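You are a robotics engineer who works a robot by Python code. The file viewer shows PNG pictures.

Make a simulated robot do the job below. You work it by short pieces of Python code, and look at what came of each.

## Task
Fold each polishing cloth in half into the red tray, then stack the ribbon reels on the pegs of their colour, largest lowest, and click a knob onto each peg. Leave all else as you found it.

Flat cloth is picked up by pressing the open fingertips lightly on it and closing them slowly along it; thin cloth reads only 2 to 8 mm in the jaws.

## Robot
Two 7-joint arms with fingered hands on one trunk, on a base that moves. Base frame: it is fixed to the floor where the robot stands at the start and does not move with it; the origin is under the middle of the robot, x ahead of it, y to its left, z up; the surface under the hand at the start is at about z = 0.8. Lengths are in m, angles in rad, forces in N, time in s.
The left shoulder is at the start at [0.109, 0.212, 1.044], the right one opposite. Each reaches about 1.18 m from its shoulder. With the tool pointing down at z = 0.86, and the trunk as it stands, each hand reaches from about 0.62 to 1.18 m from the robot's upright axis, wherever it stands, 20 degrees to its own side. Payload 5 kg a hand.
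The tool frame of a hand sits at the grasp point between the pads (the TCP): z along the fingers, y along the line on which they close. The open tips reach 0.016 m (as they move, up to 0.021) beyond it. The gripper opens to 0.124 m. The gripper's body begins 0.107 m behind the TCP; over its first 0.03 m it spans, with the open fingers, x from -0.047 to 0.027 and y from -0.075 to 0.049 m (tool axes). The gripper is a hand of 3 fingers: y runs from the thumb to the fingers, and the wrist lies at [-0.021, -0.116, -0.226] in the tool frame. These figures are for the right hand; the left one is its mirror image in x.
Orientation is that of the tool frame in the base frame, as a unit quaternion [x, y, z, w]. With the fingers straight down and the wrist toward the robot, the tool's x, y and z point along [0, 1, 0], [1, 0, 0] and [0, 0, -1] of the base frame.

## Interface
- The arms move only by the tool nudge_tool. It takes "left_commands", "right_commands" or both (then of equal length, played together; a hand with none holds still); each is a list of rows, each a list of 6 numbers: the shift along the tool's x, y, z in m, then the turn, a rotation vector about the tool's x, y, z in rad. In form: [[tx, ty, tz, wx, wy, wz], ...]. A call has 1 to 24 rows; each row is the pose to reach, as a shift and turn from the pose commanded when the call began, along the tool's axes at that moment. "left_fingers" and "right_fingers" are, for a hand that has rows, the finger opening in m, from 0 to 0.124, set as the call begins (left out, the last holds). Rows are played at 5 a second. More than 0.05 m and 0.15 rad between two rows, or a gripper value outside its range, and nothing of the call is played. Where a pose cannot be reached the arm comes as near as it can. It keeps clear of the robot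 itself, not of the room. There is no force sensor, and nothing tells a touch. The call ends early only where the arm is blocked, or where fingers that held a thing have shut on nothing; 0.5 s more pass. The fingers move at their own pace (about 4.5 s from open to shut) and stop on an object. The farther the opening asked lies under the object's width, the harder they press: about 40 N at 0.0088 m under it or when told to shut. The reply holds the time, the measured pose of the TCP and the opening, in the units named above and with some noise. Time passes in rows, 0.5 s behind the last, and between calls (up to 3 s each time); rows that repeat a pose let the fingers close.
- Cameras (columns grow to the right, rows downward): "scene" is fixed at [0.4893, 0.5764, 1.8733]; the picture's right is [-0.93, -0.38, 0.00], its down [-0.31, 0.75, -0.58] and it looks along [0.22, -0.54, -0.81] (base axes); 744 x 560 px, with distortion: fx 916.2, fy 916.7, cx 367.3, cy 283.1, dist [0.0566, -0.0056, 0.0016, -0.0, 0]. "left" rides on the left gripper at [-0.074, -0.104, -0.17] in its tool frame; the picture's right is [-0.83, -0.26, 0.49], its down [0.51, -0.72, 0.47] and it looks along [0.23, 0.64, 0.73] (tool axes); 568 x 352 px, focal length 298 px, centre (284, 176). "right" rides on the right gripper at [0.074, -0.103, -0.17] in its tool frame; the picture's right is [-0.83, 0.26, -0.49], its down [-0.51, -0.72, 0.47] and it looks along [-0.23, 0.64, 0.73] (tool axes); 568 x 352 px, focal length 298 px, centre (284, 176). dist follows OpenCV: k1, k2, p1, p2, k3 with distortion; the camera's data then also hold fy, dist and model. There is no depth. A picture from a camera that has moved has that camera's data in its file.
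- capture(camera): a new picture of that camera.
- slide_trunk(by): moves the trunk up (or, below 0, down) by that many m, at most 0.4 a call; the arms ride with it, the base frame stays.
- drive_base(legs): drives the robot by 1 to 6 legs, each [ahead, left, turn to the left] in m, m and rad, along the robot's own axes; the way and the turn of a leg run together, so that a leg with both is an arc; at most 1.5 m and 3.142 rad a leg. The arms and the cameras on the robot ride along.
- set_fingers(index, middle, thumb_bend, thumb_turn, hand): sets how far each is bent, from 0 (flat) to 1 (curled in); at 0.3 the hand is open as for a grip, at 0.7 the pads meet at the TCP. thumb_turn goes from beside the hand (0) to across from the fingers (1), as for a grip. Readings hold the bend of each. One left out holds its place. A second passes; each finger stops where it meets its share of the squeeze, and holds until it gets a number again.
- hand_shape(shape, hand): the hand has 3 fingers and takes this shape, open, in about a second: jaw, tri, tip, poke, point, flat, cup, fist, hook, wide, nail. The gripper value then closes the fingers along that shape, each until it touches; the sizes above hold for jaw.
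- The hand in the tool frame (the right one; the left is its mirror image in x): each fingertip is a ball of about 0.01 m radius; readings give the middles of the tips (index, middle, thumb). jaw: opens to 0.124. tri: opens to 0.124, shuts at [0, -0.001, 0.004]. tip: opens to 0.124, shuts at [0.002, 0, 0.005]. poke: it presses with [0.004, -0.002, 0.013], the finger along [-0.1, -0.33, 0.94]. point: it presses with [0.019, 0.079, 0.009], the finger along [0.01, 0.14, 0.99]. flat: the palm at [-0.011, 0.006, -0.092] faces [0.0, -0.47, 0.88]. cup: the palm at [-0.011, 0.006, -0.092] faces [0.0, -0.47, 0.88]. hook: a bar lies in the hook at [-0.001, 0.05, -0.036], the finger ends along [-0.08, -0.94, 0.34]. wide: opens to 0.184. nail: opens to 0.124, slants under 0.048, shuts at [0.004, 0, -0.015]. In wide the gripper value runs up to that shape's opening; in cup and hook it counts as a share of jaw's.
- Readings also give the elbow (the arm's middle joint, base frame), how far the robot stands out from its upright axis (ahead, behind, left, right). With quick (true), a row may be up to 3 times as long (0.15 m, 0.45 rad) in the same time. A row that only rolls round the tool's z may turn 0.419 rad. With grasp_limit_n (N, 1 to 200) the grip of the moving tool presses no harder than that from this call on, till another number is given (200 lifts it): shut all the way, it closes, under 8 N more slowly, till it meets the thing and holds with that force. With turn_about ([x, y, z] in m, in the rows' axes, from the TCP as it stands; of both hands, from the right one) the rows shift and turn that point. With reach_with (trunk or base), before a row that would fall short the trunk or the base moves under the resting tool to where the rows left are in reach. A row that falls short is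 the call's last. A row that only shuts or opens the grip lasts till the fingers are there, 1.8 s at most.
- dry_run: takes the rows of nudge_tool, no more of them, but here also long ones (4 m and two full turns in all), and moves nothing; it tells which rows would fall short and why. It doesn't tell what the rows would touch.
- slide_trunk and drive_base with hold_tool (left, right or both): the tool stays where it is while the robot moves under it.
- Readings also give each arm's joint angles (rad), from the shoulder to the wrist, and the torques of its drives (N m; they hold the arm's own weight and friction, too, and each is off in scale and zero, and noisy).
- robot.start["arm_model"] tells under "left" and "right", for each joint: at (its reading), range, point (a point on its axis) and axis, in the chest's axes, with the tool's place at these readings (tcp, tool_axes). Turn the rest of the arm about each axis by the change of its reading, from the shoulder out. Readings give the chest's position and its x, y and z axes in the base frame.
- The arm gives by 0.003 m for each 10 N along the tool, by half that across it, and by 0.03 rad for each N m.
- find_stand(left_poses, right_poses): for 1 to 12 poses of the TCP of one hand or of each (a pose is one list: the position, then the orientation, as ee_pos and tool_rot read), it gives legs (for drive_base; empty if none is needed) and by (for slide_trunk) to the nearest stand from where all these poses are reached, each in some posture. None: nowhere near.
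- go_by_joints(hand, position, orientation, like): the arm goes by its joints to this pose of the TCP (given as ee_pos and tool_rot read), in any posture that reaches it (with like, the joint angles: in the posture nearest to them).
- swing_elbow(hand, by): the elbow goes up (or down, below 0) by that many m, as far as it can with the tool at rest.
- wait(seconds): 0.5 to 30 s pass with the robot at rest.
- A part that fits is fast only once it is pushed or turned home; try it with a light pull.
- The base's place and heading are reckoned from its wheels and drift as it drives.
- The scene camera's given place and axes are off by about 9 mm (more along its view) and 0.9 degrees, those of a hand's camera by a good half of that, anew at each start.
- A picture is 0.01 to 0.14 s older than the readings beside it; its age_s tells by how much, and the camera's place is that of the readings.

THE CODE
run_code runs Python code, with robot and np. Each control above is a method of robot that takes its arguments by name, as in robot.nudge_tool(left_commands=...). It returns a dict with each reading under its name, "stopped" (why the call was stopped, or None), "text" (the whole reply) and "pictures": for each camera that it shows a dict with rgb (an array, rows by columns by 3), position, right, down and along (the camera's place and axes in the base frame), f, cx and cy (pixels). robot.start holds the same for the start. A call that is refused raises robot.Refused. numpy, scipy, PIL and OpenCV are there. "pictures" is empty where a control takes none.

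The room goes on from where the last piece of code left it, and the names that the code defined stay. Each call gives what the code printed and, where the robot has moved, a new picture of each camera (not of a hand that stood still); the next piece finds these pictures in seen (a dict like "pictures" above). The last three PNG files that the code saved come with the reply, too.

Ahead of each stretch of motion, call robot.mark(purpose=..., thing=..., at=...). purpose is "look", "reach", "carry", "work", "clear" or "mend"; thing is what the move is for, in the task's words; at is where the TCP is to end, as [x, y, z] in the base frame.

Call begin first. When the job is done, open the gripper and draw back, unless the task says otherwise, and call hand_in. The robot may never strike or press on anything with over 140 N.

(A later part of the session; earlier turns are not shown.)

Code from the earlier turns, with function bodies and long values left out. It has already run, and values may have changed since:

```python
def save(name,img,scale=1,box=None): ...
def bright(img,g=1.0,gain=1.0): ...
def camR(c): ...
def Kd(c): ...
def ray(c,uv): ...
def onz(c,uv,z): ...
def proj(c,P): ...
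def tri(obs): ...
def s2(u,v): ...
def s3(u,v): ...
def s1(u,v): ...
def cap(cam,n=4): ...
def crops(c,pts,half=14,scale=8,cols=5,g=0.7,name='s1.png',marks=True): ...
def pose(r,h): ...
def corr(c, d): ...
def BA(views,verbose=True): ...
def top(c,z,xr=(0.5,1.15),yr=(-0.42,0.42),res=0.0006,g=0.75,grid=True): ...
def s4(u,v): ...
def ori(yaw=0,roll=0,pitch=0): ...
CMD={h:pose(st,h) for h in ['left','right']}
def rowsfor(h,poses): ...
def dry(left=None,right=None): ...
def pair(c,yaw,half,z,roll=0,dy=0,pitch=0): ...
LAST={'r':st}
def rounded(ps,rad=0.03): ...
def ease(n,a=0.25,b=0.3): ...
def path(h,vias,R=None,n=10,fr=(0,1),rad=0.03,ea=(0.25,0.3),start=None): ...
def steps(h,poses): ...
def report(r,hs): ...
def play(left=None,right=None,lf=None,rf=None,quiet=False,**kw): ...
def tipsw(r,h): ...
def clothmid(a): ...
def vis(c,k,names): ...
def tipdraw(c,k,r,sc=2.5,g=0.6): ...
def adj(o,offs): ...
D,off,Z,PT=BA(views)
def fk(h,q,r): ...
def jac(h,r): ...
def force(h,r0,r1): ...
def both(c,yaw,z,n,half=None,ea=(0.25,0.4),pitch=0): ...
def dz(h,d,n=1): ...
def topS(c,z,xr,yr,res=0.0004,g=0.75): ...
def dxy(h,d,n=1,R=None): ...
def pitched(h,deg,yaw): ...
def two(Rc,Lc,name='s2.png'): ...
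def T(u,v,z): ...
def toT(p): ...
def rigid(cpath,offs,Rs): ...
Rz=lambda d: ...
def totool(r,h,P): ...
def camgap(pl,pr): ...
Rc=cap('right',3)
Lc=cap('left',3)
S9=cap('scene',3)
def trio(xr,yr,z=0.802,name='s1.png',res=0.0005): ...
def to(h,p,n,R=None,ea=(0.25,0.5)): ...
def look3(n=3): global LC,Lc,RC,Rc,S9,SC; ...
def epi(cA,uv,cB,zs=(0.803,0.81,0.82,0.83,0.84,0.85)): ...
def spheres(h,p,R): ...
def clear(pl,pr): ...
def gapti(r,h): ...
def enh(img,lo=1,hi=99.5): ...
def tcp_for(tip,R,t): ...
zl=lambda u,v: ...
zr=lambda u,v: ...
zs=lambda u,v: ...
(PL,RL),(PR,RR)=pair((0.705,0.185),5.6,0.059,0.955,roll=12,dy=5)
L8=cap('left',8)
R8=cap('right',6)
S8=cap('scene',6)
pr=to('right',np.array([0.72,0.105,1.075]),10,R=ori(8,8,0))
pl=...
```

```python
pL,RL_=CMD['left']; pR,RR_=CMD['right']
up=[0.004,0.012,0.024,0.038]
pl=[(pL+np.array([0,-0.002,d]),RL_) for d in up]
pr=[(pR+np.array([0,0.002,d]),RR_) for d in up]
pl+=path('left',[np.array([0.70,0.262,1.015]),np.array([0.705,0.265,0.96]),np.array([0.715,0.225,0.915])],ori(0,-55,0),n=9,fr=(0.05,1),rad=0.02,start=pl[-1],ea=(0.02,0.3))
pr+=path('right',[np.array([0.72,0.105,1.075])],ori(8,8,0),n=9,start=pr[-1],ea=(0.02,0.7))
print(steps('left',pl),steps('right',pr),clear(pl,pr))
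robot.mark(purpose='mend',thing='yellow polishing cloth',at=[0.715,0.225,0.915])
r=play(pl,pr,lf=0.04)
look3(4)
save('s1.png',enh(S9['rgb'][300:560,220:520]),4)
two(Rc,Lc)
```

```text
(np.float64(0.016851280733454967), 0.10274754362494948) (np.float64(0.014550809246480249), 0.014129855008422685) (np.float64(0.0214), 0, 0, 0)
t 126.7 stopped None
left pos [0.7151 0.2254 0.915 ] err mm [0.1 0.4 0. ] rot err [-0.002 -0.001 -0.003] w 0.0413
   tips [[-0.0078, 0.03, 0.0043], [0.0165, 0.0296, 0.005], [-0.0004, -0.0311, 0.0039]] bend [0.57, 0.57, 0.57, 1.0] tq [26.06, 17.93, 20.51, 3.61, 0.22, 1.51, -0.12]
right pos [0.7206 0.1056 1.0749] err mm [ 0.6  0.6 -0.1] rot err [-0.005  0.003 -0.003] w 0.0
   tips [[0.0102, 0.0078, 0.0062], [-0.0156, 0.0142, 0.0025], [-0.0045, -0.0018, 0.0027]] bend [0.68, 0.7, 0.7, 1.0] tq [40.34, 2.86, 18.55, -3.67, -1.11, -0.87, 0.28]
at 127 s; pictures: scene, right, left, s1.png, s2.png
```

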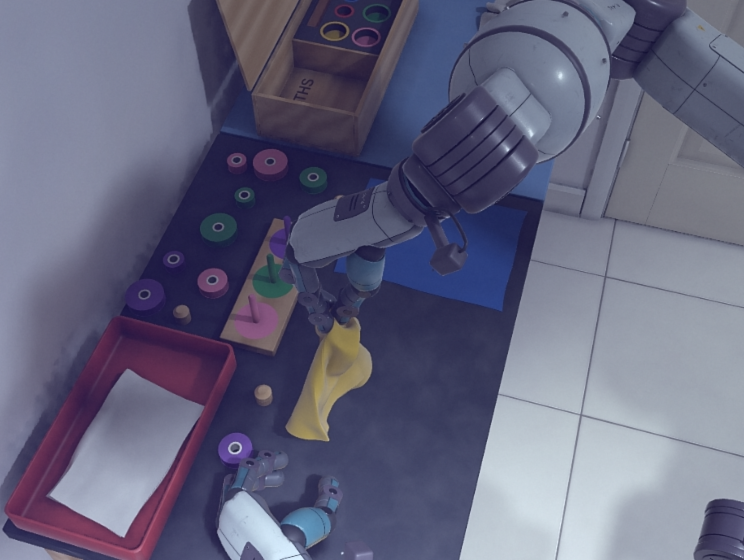

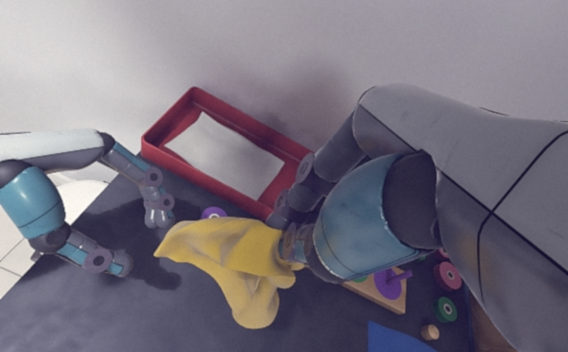

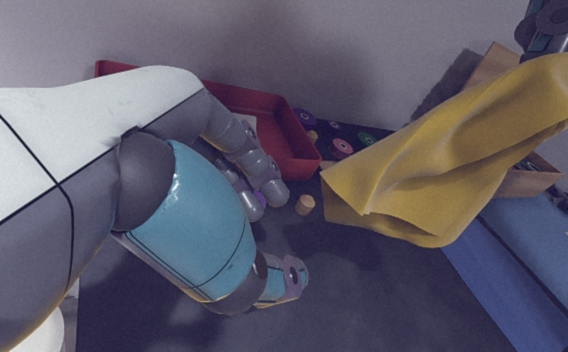

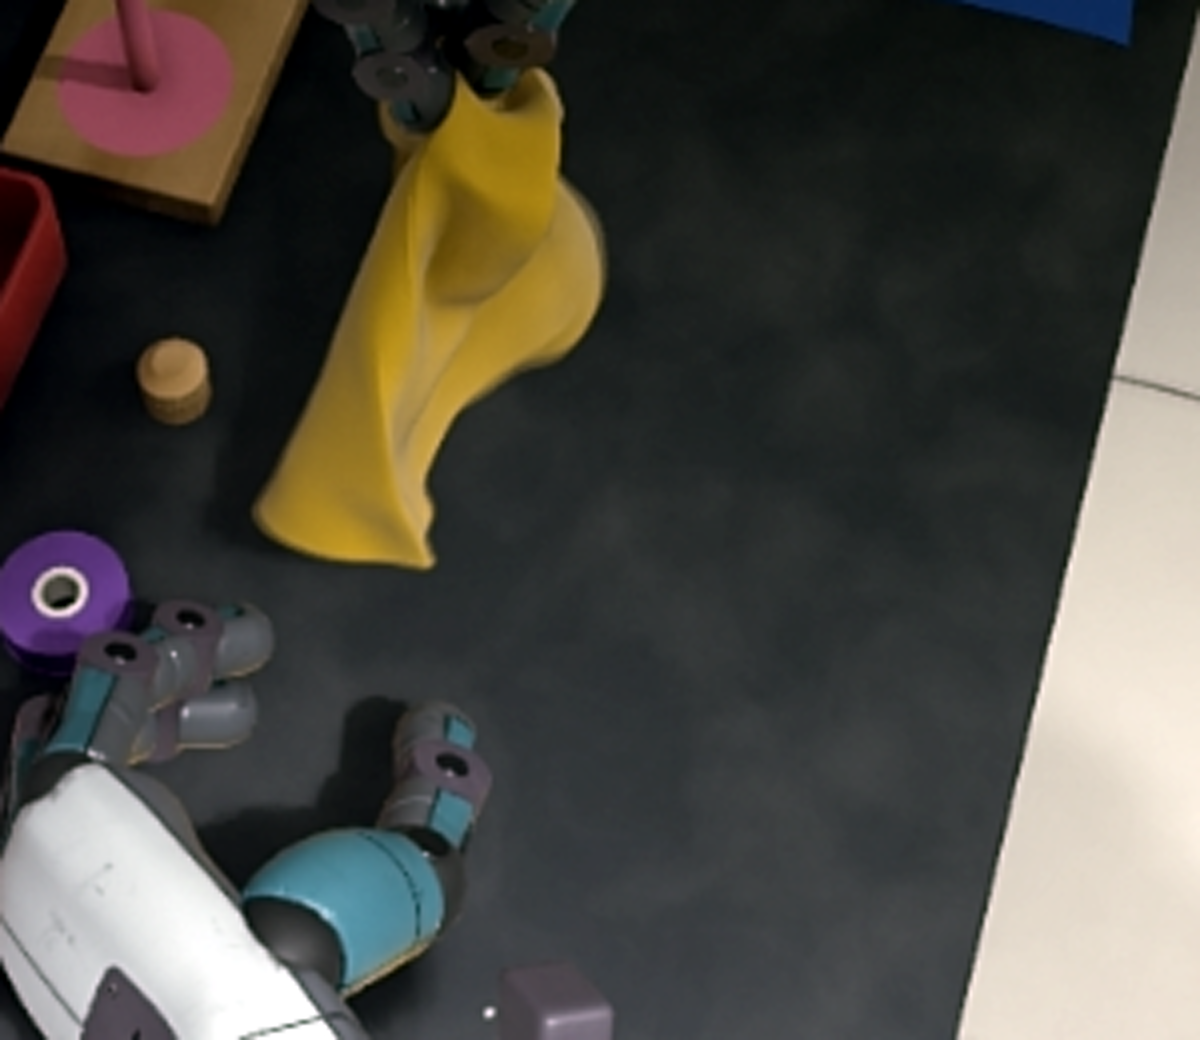

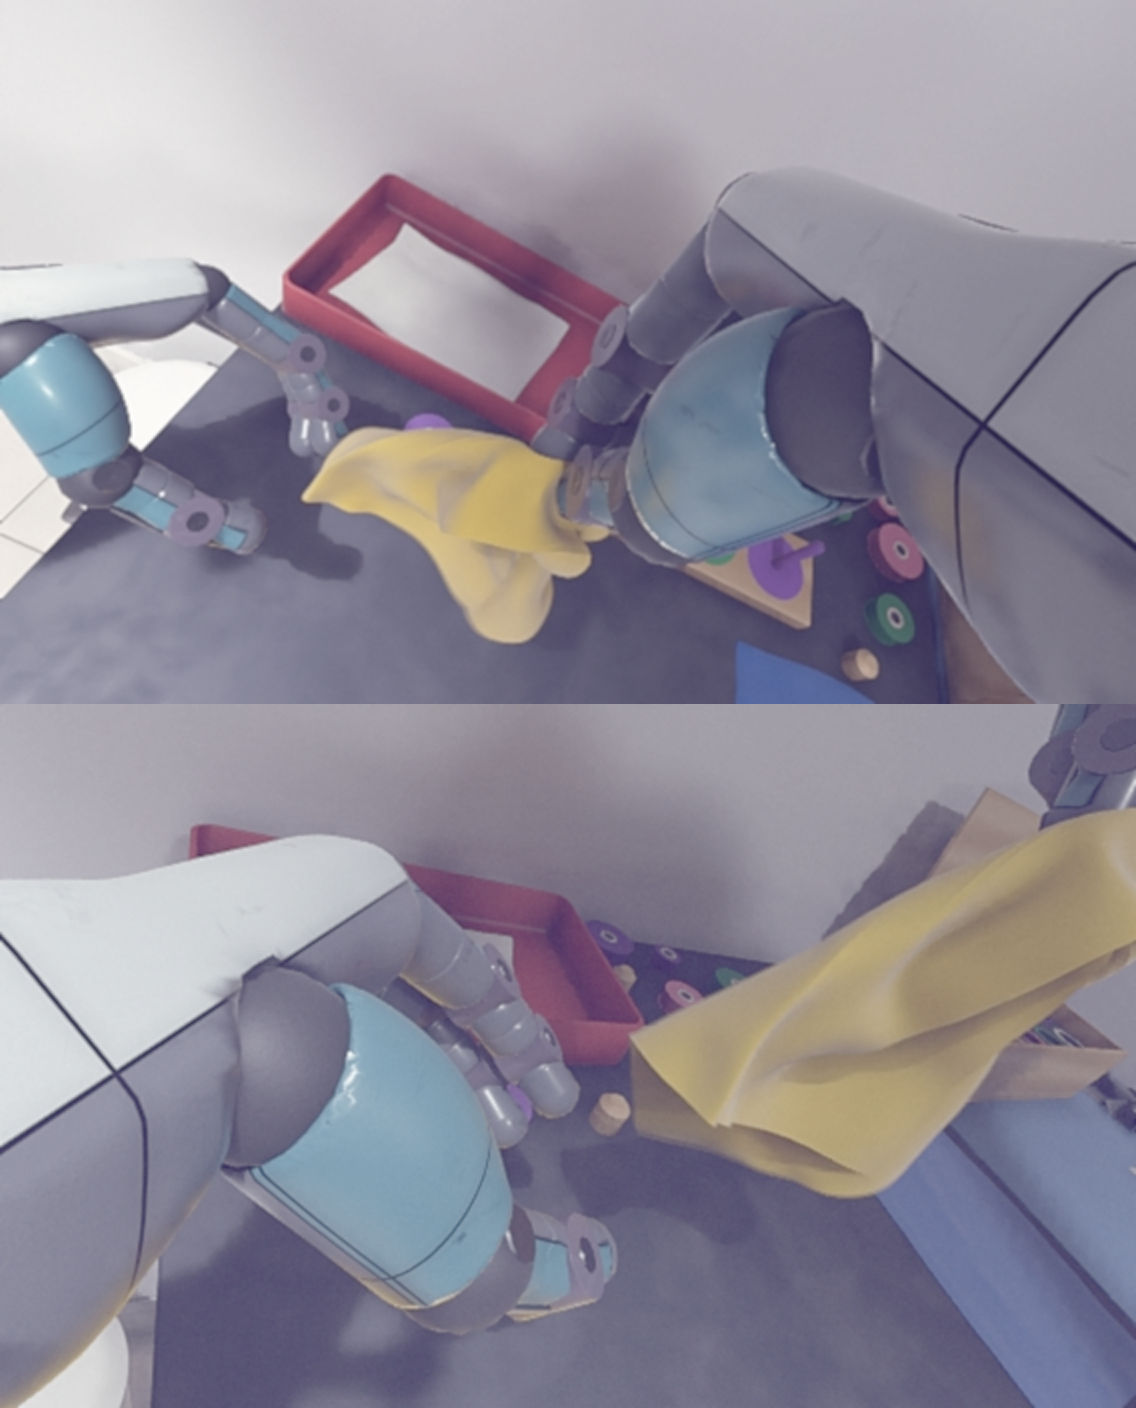

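```python
L8=cap('left',8); R8=cap('right',6); S8=cap('scene',6)
save('s1.png',enh(L8['rgb'][90:270,290:520]),6)
save('s2.png',enh(R8['rgb'][200:340,140:320]),7)
save('s3.png',enh(S8['rgb'][310:460,270:390]),8)
```

```text
at 129 s; pictures: s1.png, s2.png, s3.png
```

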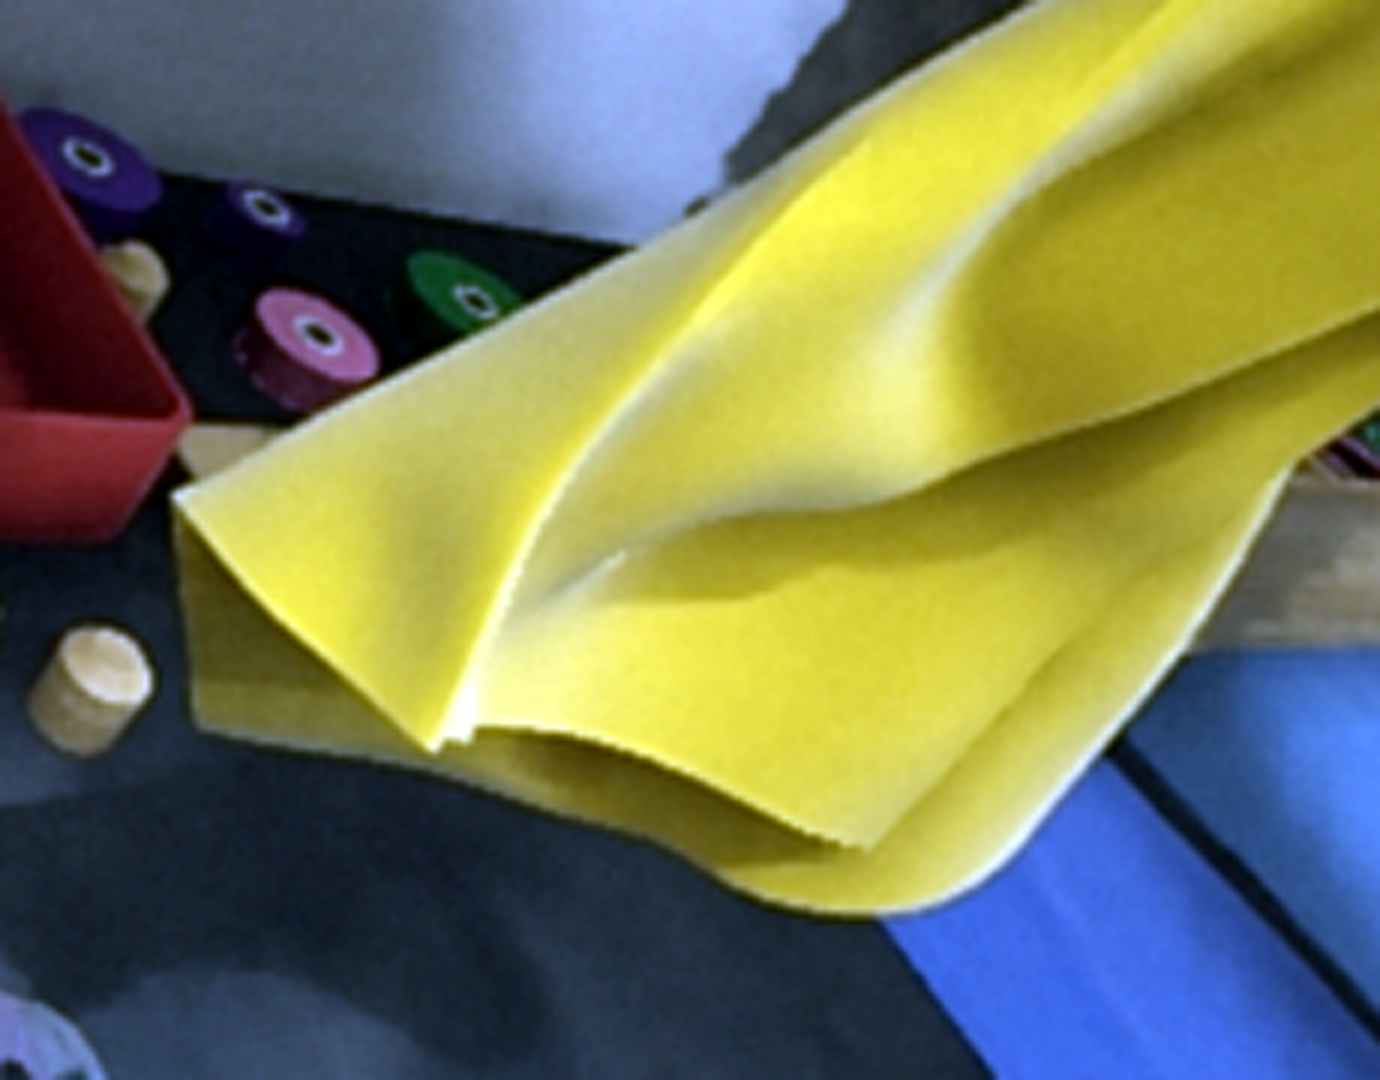

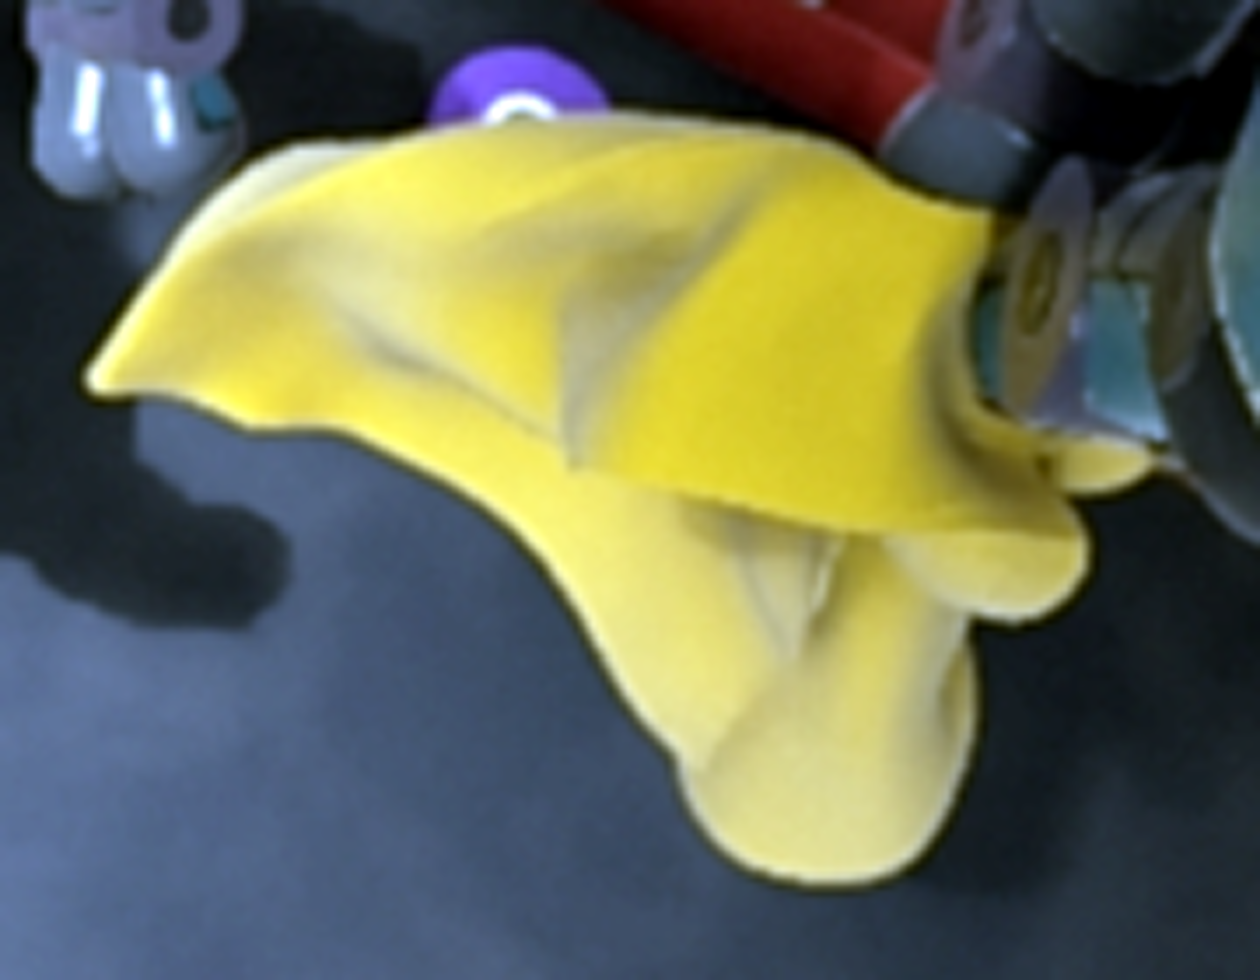

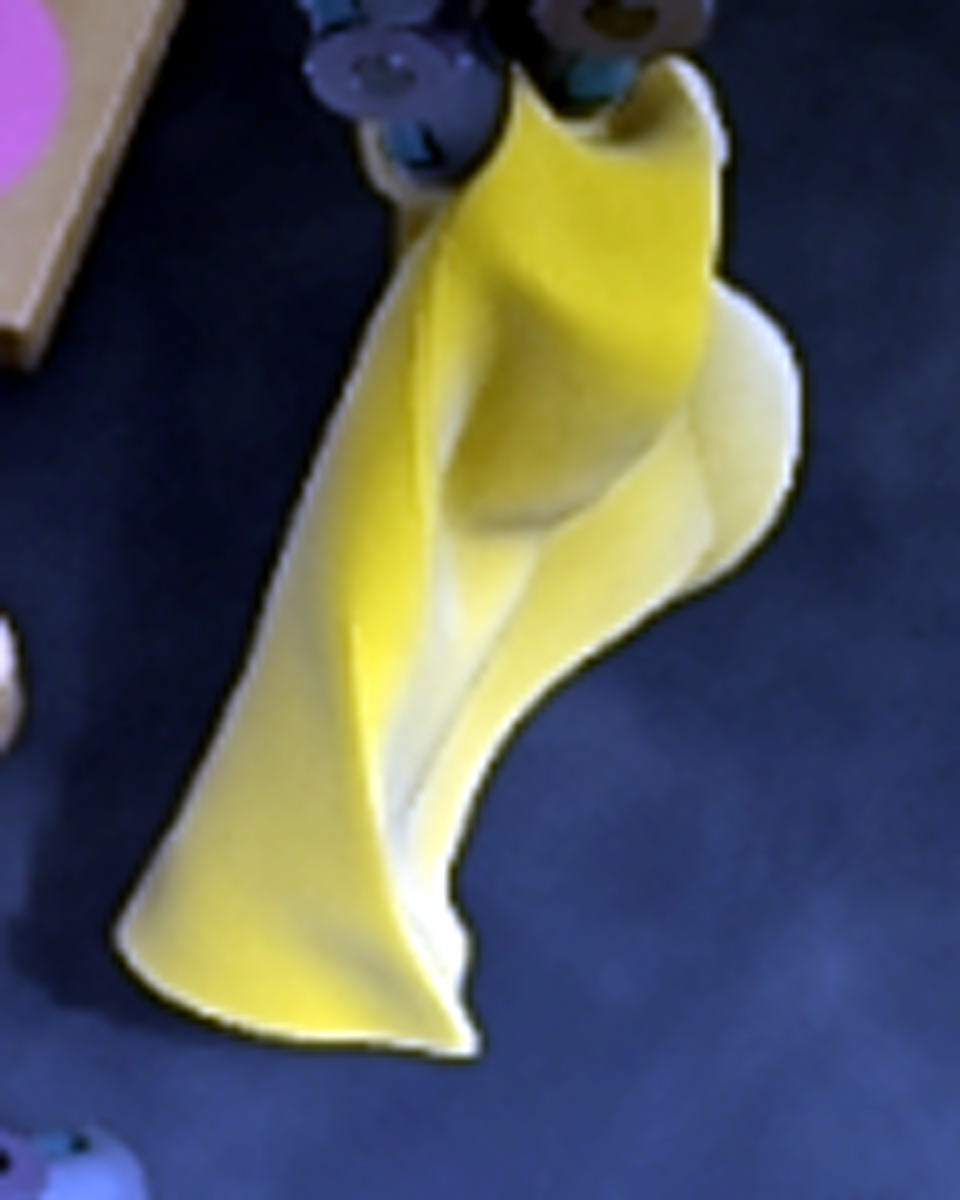

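```python
LC8=corr(L8,D['left']);RC8=corr(R8,D['right']);SC8=corr(S8,D['scene'])
def Zm(x0,y0,s): return lambda u,v:(x0+(u+0.5)/s-0.5,y0+(v+0.5)/s-0.5)
zl=Zm(290,90,6);zr=Zm(140,200,7);zs=Zm(270,310,8)
for nm,l,rr,s in [('crease',(435,750),(92,385),(475,1050)),('fold',(175,495),None,(118,935)),('nl',(868,850),(710,770),(715,560)),('kink',(472,735),(250,428),(465,950))]:
    o=[(LC8,zl(*l))]+([(RC8,zr(*rr))] if rr else [])+([(SC8,zs(*s))] if s else [])
    p,e=tri(o); print(nm,p.round(4),np.round(e,4))
o,v=ray(LC8,zl(200,728)); pin=np.array([0.722,0.108,1.07])
for t in np.arange(0.22,0.34,0.01):
    P=o+v*t; print(round(t,2),P.round(3),round(np.linalg.norm(P-pin),3),((proj(SC8,P)-[270,310])*8).round(),((proj(RC8,P)-[140,200])*7).round())
```

```text
crease [0.6955 0.1926 0.9661] [0.0022 0.0014 0.0032]
fold [0.7543 0.185  0.942 ] [0.0034 0.0034]
nl [0.7008 0.0949 0.941 ] [0.0009 0.0019 0.0027]
kink [0.705  0.1744 0.9561] [0.0022 0.0006 0.0027]
0.22 [0.724 0.193 0.934] 0.161 [ 274. 1097.] [205. 309.]
0.23 [0.729 0.187 0.927] 0.163 [ 260. 1068.] [255. 317.]
0.24 [0.734 0.181 0.921] 0.167 [ 247. 1039.] [303. 325.]
0.25 [0.739 0.175 0.915] 0.17 [ 234. 1011.] [349. 332.]
0.26 [0.744 0.17  0.908] 0.174 [221. 984.] [392. 339.]
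0.27 [0.749 0.164 0.902] 0.179 [209. 957.] [433. 345.]
0.28 [0.754 0.158 0.896] 0.184 [197. 931.] [473. 352.]
0.29 [0.76  0.152 0.89 ] 0.189 [184. 905.] [510. 358.]
0.3 [0.765 0.146 0.883] 0.195 [173. 879.] [546. 363.]
0.31 [0.77  0.14  0.877] 0.201 [161. 854.] [581. 369.]
0.32 [0.775 0.134 0.871] 0.208 [150. 829.] [614. 374.]
0.33 [0.78  0.129 0.865] 0.215 [138. 805.] [645. 379.]
0.34 [0.785 0.123 0.858] 0.221 [127. 781.] [676. 384.]
at 129 s; pictures: none, as the robot has not moved
```

```python
def lin(h,p,R,n=12): return path(h,[np.array(p,float)],R,n=n)
for p in [(0.72,0.105,1.075),(0.76,0.0,1.10),(0.76,-0.1,1.10)]:
  for y,ro,pi in [(-60,8,0),(-80,8,0),(-100,8,0),(-80,30,0),(-100,30,0),(-100,30,20),(-120,30,20)]:
    t=dry(None,lin('right',p,ori(y,ro,pi))); print(p,y,ro,pi,t[:110].replace('\n',' | '))
print()
for y,ro in [(30,-90),(50,-90),(70,-90),(50,-110),(70,-110),(90,-100)]:
    t=dry(lin('left',(0.80,0.02,0.93),ori(y,ro,0))); print(y,ro,t[:110].replace('\n',' | '))
for pi in [-110,-135,-150]:
    t=dry(lin('left',(0.72,0.15,1.15),ori(0,0,pi))); print(pi,t[:160].replace('\n',' | '))
print(robot.start['arm_model']['right'])
```

```text
(0.72, 0.105, 1.075) -60 8 0 every row is in reach | right fingertips at the last pose, as now bent (base frame): [[0.734, 0.104, 1.07], [0.7
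(0.72, 0.105, 1.075) -80 8 0 every row is in reach | right fingertips at the last pose, as now bent (base frame): [[0.733, 0.099, 1.07], [0.7
(0.72, 0.105, 1.075) -100 8 0 every row is in reach | right fingertips at the last pose, as now bent (base frame): [[0.73, 0.096, 1.07], [0.70
(0.72, 0.105, 1.075) -80 30 0 every row is in reach | right fingertips at the last pose, as now bent (base frame): [[0.734, 0.099, 1.074], [0.
(0.72, 0.105, 1.075) -100 30 0 every row is in reach | right fingertips at the last pose, as now bent (base frame): [[0.731, 0.095, 1.074], [0.
(0.72, 0.105, 1.075) -100 30 20 every row is in reach | right fingertips at the last pose, as now bent (base frame): [[0.732, 0.098, 1.072], [0.
(0.72, 0.105, 1.075) -120 30 20 every row is in reach | right fingertips at the last pose, as now bent (base frame): [[0.729, 0.094, 1.072], [0.
(0.76, 0.0, 1.1) -60 8 0 every row is in reach | right fingertips at the last pose, as now bent (base frame): [[0.774, -0.001, 1.095], [0
(0.76, 0.0, 1.1) -80 8 0 every row is in reach | right fingertips at the last pose, as now bent (base frame): [[0.773, -0.006, 1.095], [0
(0.76, 0.0, 1.1) -100 8 0 every row is in reach | right fingertips at the last pose, as now bent (base frame): [[0.77, -0.009, 1.095], [0.
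(0.76, 0.0, 1.1) -80 30 0 every row is in reach | right fingertips at the last pose, as now bent (base frame): [[0.774, -0.006, 1.099], [0
(0.76, 0.0, 1.1) -100 30 0 every row is in reach | right fingertips at the last pose, as now bent (base frame): [[0.771, -0.01, 1.099], [0.
(0.76, 0.0, 1.1) -100 30 20 every row is in reach | right fingertips at the last pose, as now bent (base frame): [[0.773, -0.007, 1.097], [0
(0.76, 0.0, 1.1) -120 30 20 every row is in reach | right fingertips at the last pose, as now bent (base frame): [[0.769, -0.011, 1.097], [0
(0.76, -0.1, 1.1) -60 8 0 every row is in reach | right fingertips at the last pose, as now bent (base frame): [[0.774, -0.101, 1.095], [0
(0.76, -0.1, 1.1) -80 8 0 every row is in reach | right fingertips at the last pose, as now bent (base frame): [[0.773, -0.106, 1.095], [0
(0.76, -0.1, 1.1) -100 8 0 right hand would fall short: row 12 (row 12: joint 1, 6 at its end (1 is at the shoulder); short by 0.003 m an
(0.76, -0.1, 1.1) -80 30 0 every row is in reach | right fingertips at the last pose, as now bent (base frame): [[0.774, -0.106, 1.099], [0
(0.76, -0.1, 1.1) -100 30 0 every row is in reach | right fingertips at the last pose, as now bent (base frame): [[0.771, -0.11, 1.099], [0.
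(0.76, -0.1, 1.1) -100 30 20 every row is in reach | right fingertips at the last pose, as now bent (base frame): [[0.773, -0.107, 1.097], [0
(0.76, -0.1, 1.1) -120 30 20 every row is in reach | right fingertips at the last pose, as now bent (base frame): [[0.769, -0.111, 1.097], [0

30 -90 every row is in reach | left fingertips at the last pose, as now bent (base frame): [[0.829, 0.03, 0.938], [0.82
50 -90 every row is in reach | left fingertips at the last pose, as now bent (base frame): [[0.823, 0.039, 0.938], [0.8
70 -90 every row is in reach | left fingertips at the last pose, as now bent (base frame): [[0.815, 0.046, 0.938], [0.8
50 -110 every row is in reach | left fingertips at the last pose, as now bent (base frame): [[0.821, 0.041, 0.939], [0.8
70 -110 every row is in reach | left fingertips at the last pose, as now bent (base frame): [[0.812, 0.047, 0.939], [0.8
90 -100 every row is in reach | left fingertips at the last pose, as now bent (base frame): [[0.804, 0.05, 0.938], [0.80
-110 every row is in reach | left fingertips at the last pose, as now bent (base frame): [[0.715, 0.142, 1.18], [0.715, 0.166, 1.18], [0.735, 0.149, 1.122]]
-135 every row is in reach | left fingertips at the last pose, as now bent (base frame): [[0.703, 0.142, 1.175], [0.703, 0.166, 1.175], [0.745, 0.149, 1.131]]
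-150 every row is in reach | left fingertips at the last pose, as now bent (base frame): [[0.697, 0.142, 1.169], [0.697, 0.166, 1.169], [0.749, 0.149, 1.138]]
{'at': [1.65632, 1.10584, -0.48503, 2.38028, -1.95075, 1.81933, -2.18812], 'range': [[-1.15192, 2.96706], [-0.40143, 2.56563], [-2.56563, 2.56563], [0.03491, 2.51327], [-2.86234, 2.86234], [-2.00713, 2.00713], [-3.00197, 3.00197]], 'point': [[0.02, -0.128, 0.0], [0.02, -0.2117, 0.0], [0.0841, -0.34, 0.0055], [0.2459, -0.6319, 0.0512], [0.2532, -0.5367, 0.1615], [0.2265, -0.2991, 0.3431], [0.2796, -0.2994, 0.329]], 'axis': [[0.0, -1.0, 0.0], [0.0853, 0.0, -0.9964], [0.4467, -0.8939, 0.0383], [-0.8277, -0.3966, 0.397], [-0.0891, 0.7913, 0.6049], [-0.2075, 0.5793, -0.7883], [0.9662, -0.0049, -0.2579]], 'slides': [False, False, False, False, False, False, False], 'tcp': [0.4567, -0.279, 0.2369], 'tool_axes': [[0.0049, 1.0, -0.0008], [0.7874, -0.0033, 0.6164], [0.6164, -0.0037, -0.7874]]}
at 129 s; pictures: scene
```

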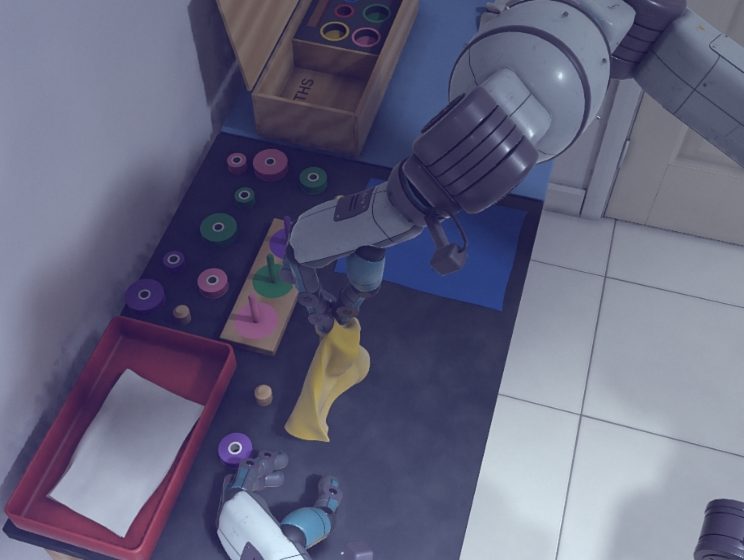

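```python
PR0=CMD['right']; RAY0=ray(LC8,zl(200,728))
Cw=np.array([0.76,0.152,0.89])
Rr=ori(-80,8,0); pR=np.array([0.745,0.10,1.225])
Cn=pR+Rr@PR0[1].T@(Cw-PR0[0]); print(Cn)
Rl=ori(58,-108,0); pLp=Cn-Rl[:,2]*0.065+np.array([0,0,-0.005])
print(pLp,Rl.round(2))
n=15
pr=path('right',[np.array([0.73,0.10,1.16]),pR],Rr,n=n)
pl=path('left',[np.array([0.72,0.19,0.975]),pLp],Rl,n=n,fr=(0.1,1),ea=(0.35,0.3))
print(steps('left',pl),steps('right',pr),dry(pl,pr),clear(pl,pr))
for p,R_ in pl[::2]: print(p.round(3),(p+R_@np.array([0.021,-0.116,-0.226])).round(3))
```

```text
[0.7934 0.0617 1.04  ]
[0.7409 0.0944 1.0149] [[ 0.26  0.53  0.81]
 [-0.16  0.85 -0.5 ]
 [-0.95  0.    0.31]]
(np.float64(0.016642425060389838), 0.14343488878134183) (np.float64(0.013659330083956745), 0.13769221653710317) right hand would fall short: row 12, 13, 14, 15 (row 12: joint 1, 6 at its end (1 is at the shoulder); short by 0.01 m and 0.087 rad; the last pose is in reach with the trunk moved by 0.05 m; with reach_with the robot looks for a place from which the rows are in reach)
left fingertips at the last pose, as now bent (base frame): [[0.759, 0.118, 1.024], [0.765, 0.114, 1.001], [0.728, 0.066, 1.017]]
right fingertips at the last pose, as now bent (base frame): [[0.758, 0.094, 1.22], [0.734, 0.084, 1.22], [0.742, 0.102, 1.222]] (np.float64(0.1588), 6, 8, 8)
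[0.715 0.224 0.917] [0.599 0.421 1.029]
[0.716 0.217 0.929] [0.6   0.414 1.041]
[0.718 0.204 0.951] [0.566 0.394 1.028]
[0.722 0.182 0.975] [0.529 0.347 1.003]
[0.728 0.153 0.99 ] [0.506 0.277 0.971]
[0.735 0.123 1.003] [0.497 0.194 0.943]
[0.739 0.103 1.012] [0.5   0.132 0.929]
[0.741 0.094 1.015] [0.503 0.107 0.925]
at 129 s; pictures: scene
```

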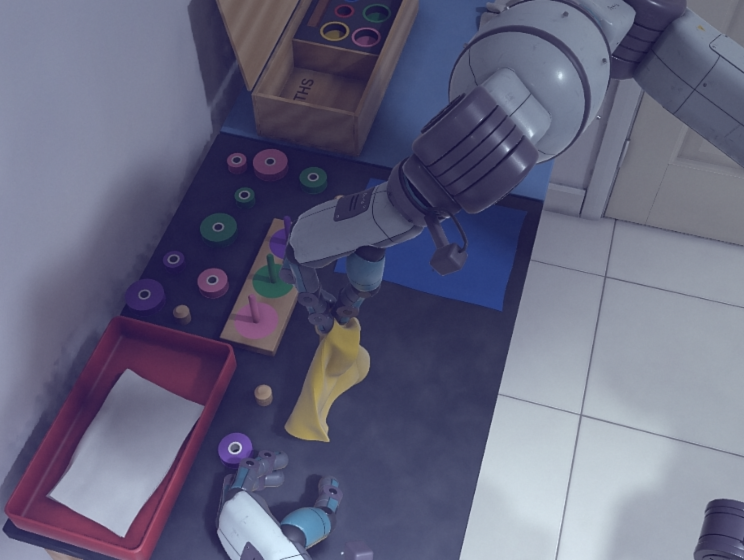

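```python
for p in [(0.745,0.10,1.19),(0.78,0.12,1.19),(0.78,0.15,1.21),(0.76,0.14,1.18)]:
  for y,ro,pi in [(-70,8,0),(-80,8,0),(-70,16,0),(-80,16,0),(-85,18,6)]:
    t=dry(None,path('right',[np.array(p)],ori(y,ro,pi),n=15)); print(p,y,ro,pi,t[:100].replace('\n',' | '))
```

```text
(0.745, 0.1, 1.19) -70 8 0 every row is in reach | right fingertips at the last pose, as now bent (base frame): [[0.759, 0.097, 1
(0.745, 0.1, 1.19) -80 8 0 right hand would fall short: row 13, 14, 15 (row 13: joint 1, 6 at its end (1 is at the shoulder); s
(0.745, 0.1, 1.19) -70 16 0 every row is in reach | right fingertips at the last pose, as now bent (base frame): [[0.759, 0.097, 1
(0.745, 0.1, 1.19) -80 16 0 right hand would fall short: row 14, 15 (row 14: joint 1, 6 at its end (1 is at the shoulder); short
(0.745, 0.1, 1.19) -85 18 6 every row is in reach | right fingertips at the last pose, as now bent (base frame): [[0.758, 0.094, 1
(0.78, 0.12, 1.19) -70 8 0 every row is in reach | right fingertips at the last pose, as now bent (base frame): [[0.794, 0.116, 1
(0.78, 0.12, 1.19) -80 8 0 right hand would fall short: row 14, 15 (row 14: joint 1, 6 at its end (1 is at the shoulder); short
(0.78, 0.12, 1.19) -70 16 0 every row is in reach | right fingertips at the last pose, as now bent (base frame): [[0.794, 0.117, 1
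(0.78, 0.12, 1.19) -80 16 0 every row is in reach | right fingertips at the last pose, as now bent (base frame): [[0.793, 0.114, 1
(0.78, 0.12, 1.19) -85 18 6 every row is in reach | right fingertips at the last pose, as now bent (base frame): [[0.793, 0.114, 1
(0.78, 0.15, 1.21) -70 8 0 every row is in reach | right fingertips at the last pose, as now bent (base frame): [[0.794, 0.147, 1
(0.78, 0.15, 1.21) -80 8 0 right hand would fall short: row 13, 14, 15 (row 13: joint 1, 6 at its end (1 is at the shoulder); s
(0.78, 0.15, 1.21) -70 16 0 every row is in reach | right fingertips at the last pose, as now bent (base frame): [[0.794, 0.147, 1
(0.78, 0.15, 1.21) -80 16 0 right hand would fall short: row 15 (row 15: joint 1, 6 at its end (1 is at the shoulder); short by 
(0.78, 0.15, 1.21) -85 18 6 every row is in reach | right fingertips at the last pose, as now bent (base frame): [[0.793, 0.144, 1
(0.76, 0.14, 1.18) -70 8 0 every row is in reach | right fingertips at the last pose, as now bent (base frame): [[0.774, 0.137, 1
(0.76, 0.14, 1.18) -80 8 0 right hand would fall short: row 14, 15 (row 14: joint 1, 6 at its end (1 is at the shoulder); short
(0.76, 0.14, 1.18) -70 16 0 every row is in reach | right fingertips at the last pose, as now bent (base frame): [[0.774, 0.137, 1
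(0.76, 0.14, 1.18) -80 16 0 every row is in reach | right fingertips at the last pose, as now bent (base frame): [[0.773, 0.134, 1
(0.76, 0.14, 1.18) -85 18 6 every row is in reach | right fingertips at the last pose, as now bent (base frame): [[0.773, 0.134, 1
at 129 s; pictures: scene
```

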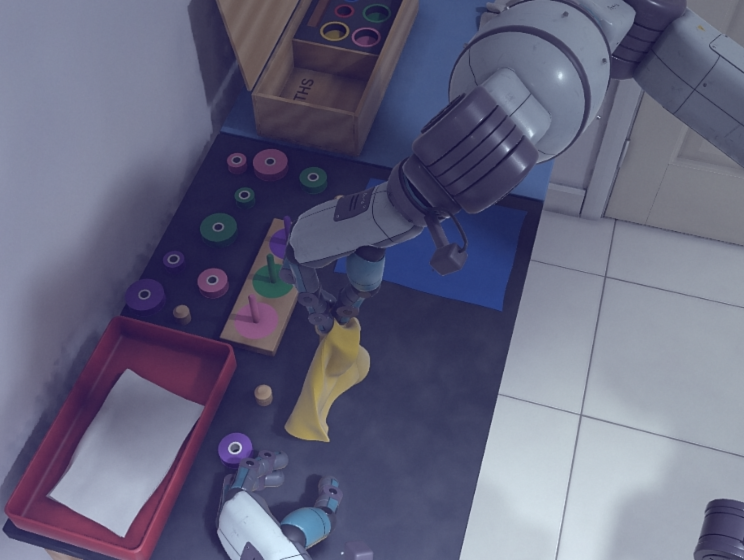

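```python
Rr=ori(-70,8,0); pR=np.array([0.77,0.135,1.20])
Cn=pR+Rr@PR0[1].T@(Cw-PR0[0]); print(Cn)
Rl=ori(62,-105,0); pLp=Cn-Rl[:,2]*0.06+np.array([0,0,-0.003])
n=14
pr=path('right',[np.array([0.74,0.11,1.15]),pR],Rr,n=n)
pl=path('left',[np.array([0.725,0.195,0.96]),pLp],Rl,n=n,fr=(0.0,1),ea=(0.3,0.3))
print(pLp,steps('left',pl),steps('right',pr),clear(pl,pr)); t=dry(pl,pr); print(t)
print([(p+R_@np.array([0.021,-0.116,-0.226])).round(3) for p,R_ in pl[-2:]])
if t.startswith('every') and max(steps('left',pl)[1],steps('right',pr)[1])<0.15:
    robot.mark(purpose='mend',thing='yellow polishing cloth',at=pLp.round(3).tolist())
    r=play(pl,pr,lf=0.045)
    print(r['left_elbow'],r['left_joint angles'])
```

```text
[0.8243 0.1056 1.015 ]
[0.7731 0.1329 0.9965] (np.float64(0.01391103617791115), 0.13538122895213556) (np.float64(0.01347454224851044), 0.13076290044513864) (np.float64(0.1615), 5, 8, 8)
every row is in reach
left fingertips at the last pose, as now bent (base frame): [[0.79, 0.158, 1.005], [0.795, 0.155, 0.982], [0.762, 0.103, 0.998]]
right fingertips at the last pose, as now bent (base frame): [[0.784, 0.132, 1.195], [0.762, 0.117, 1.195], [0.767, 0.136, 1.197]]
[array([0.529, 0.137, 0.919]), array([0.531, 0.13 , 0.918])]
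STOPPED: t: 132.6
left_ee_pos: [0.7687, 0.1368, 0.994]
left_tool_rot: [0.174, 0.601, -0.2, 0.754]
left_gripper_width: 0.0449
left_shape: jaw
left_bend: [0.56, 0.56, 0.56, 1.0]
left_fingertips: [[-0.0083, 0.0322, 0.0052], [0.0156, 0.0326, 0.0055], [-0.0003, -0.0333, 0.0041]]
left_joint angles: [1.009, 0.414, -0.426, 2.309, -0.553, -1.019, 2.471]
left_joint torques: [27.07, 6.68, 9.6, 11.2, -1.17, 1.29, -0.18]
left_elbow: [0.2878, 0.3901, 0.6359]
right_ee_pos: [0.7681, 0.1329, 1.1953]
right_tool_rot: [0.978, 0.199, 0.065, -0.015]
right_gripper_width: 0.0
right_shape: jaw
right_bend: [0.69, 0.7, 0.7, 1.0]
right_fingertips: [[0.0102, 0.0078, 0.0062], [-0.0156, 0.0142, 0.0025], [-0.0045, -0.0018, 0.0027]]
right_joint angles: [2.93, -0.009, -1.744, 1.183, -1.461, 2.012, -0.925]
right_joint torques: [38.98, 13.66, 11.95, -11.84, -1.08, 0.31, 0.35]
right_elbow: [0.481, -0.172, 1.343]
left joints allow a turn about the tool's z of: [5.236, -1.92]
right joints allow a turn about the tool's z of: [0.0, -2.094]
trunk travel left (down, up): [-0.232, 0.331]
robot x, y, heading: [0.001, 0.0006, -0.001]
stands out: [0.81, 0.3, 0.48, 0.28]
chest position: [0.0929, -0.0005, 1.0558]
chest axes: [[0.7849, 0.0003, -0.6196], [-0.0002, 1.0, 0.0004], [0.6196, -0.0002, 0.7849]]
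stopped in row 14 (left hand): the arm was blocked; the commanded pose is now the measured one
t 132.6 stopped stopped in row 14 (left hand): the arm was blocked; the commanded pose is now the measured one
left pos [0.7687 0.1368 0.994 ] err mm [-4.4  3.9 -2.5] rot err [ 0.04   0.027 -0.047] w 0.0449
   tips [[-0.0083, 0.0322, 0.0052], [0.0156, 0.0326, 0.0055], [-0.0003, -0.0333, 0.0041]] bend [0.56, 0.56, 0.56, 1.0] tq [27.07, 6.68, 9.6, 11.2, -1.17, 1.29, -0.18]
right pos [0.7681 0.1329 1.1953] err mm [-1.9 -2.1 -4.7] rot err [0.001 0.007 0.053] w 0.0
   tips [[0.0102, 0.0078, 0.0062], [-0.0156, 0.0142, 0.0025], [-0.0045, -0.0018, 0.0027]] bend [0.69, 0.7, 0.7, 1.0] tq [38.98, 13.66, 11.95, -11.84, -1.08, 0.31, 0.35]
[0.2878, 0.3901, 0.6359] [1.009, 0.414, -0.426, 2.309, -0.553, -1.019, 2.471]
at 133 s; pictures: scene, right, left
```

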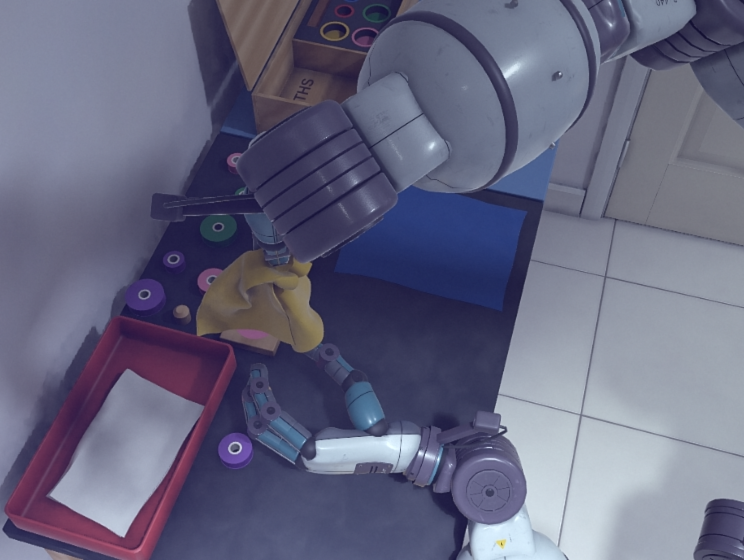

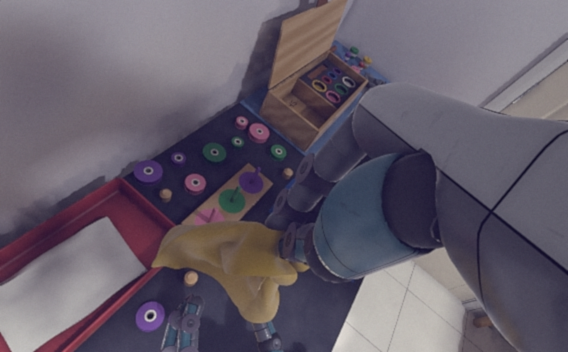

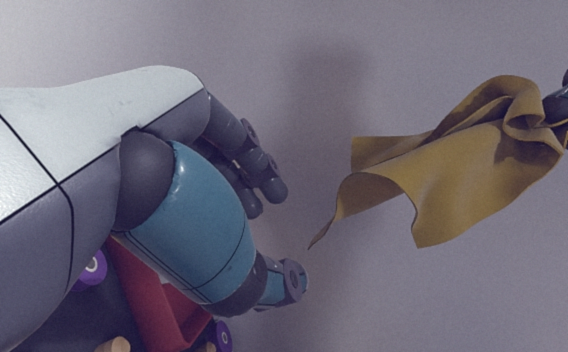

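```python
r=LAST['r']
for h in ['left','right']: CMD[h]=pose(r,h)
print(robot.start['arm_model']['left'])
L8=cap('left',8); R8=cap('right',6); S8=cap('scene',6)
save('s1.png',enh(L8['rgb'][60:320,240:568]),5)
save('s2.png',bright(S8['rgb'],0.8)[200:560,150:620],3)
rd=L8['reading']; print({k:rd[k] for k in rd if 'ee_pos' in k or 'torq' in k or 'elbow' in k or 'rot' in k})
```

```text
{'at': [1.79298, 1.03411, -0.66602, 2.41484, 1.1692, -1.84464, 1.08856], 'range': [[-1.15192, 2.96706], [-0.40143, 2.56563], [-2.56563, 2.56563], [0.03491, 2.51327], [-2.86234, 2.86234], [-2.00713, 2.00713], [-3.00197, 3.00197]], 'point': [[0.02, 0.1279, 0.0], [0.02, 0.2117, 0.0], [0.0916, 0.3351, 0.0162], [0.2709, 0.6115, 0.0856], [0.2718, 0.5032, 0.1832], [0.2286, 0.2473, 0.3343], [0.2817, 0.2473, 0.3199]], 'axis': [[0.0, -1.0, 0.0], [-0.2204, 0.0, 0.9754], [-0.4987, -0.8594, -0.1127], [0.7953, -0.402, -0.4537], [0.1437, 0.8522, -0.5032], [-0.2312, -0.4655, -0.8543], [-0.9652, -0.0003, 0.2614]], 'slides': [False, False, False, False, False, False, False], 'tcp': [0.4585, 0.2259, 0.2273], 'tool_axes': [[-0.0008, 1.0, -0.0018], [0.7896, 0.0018, 0.6136], [0.6136, -0.0009, -0.7896]]}
{}
at 134 s; pictures: s1.png, s2.png
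```

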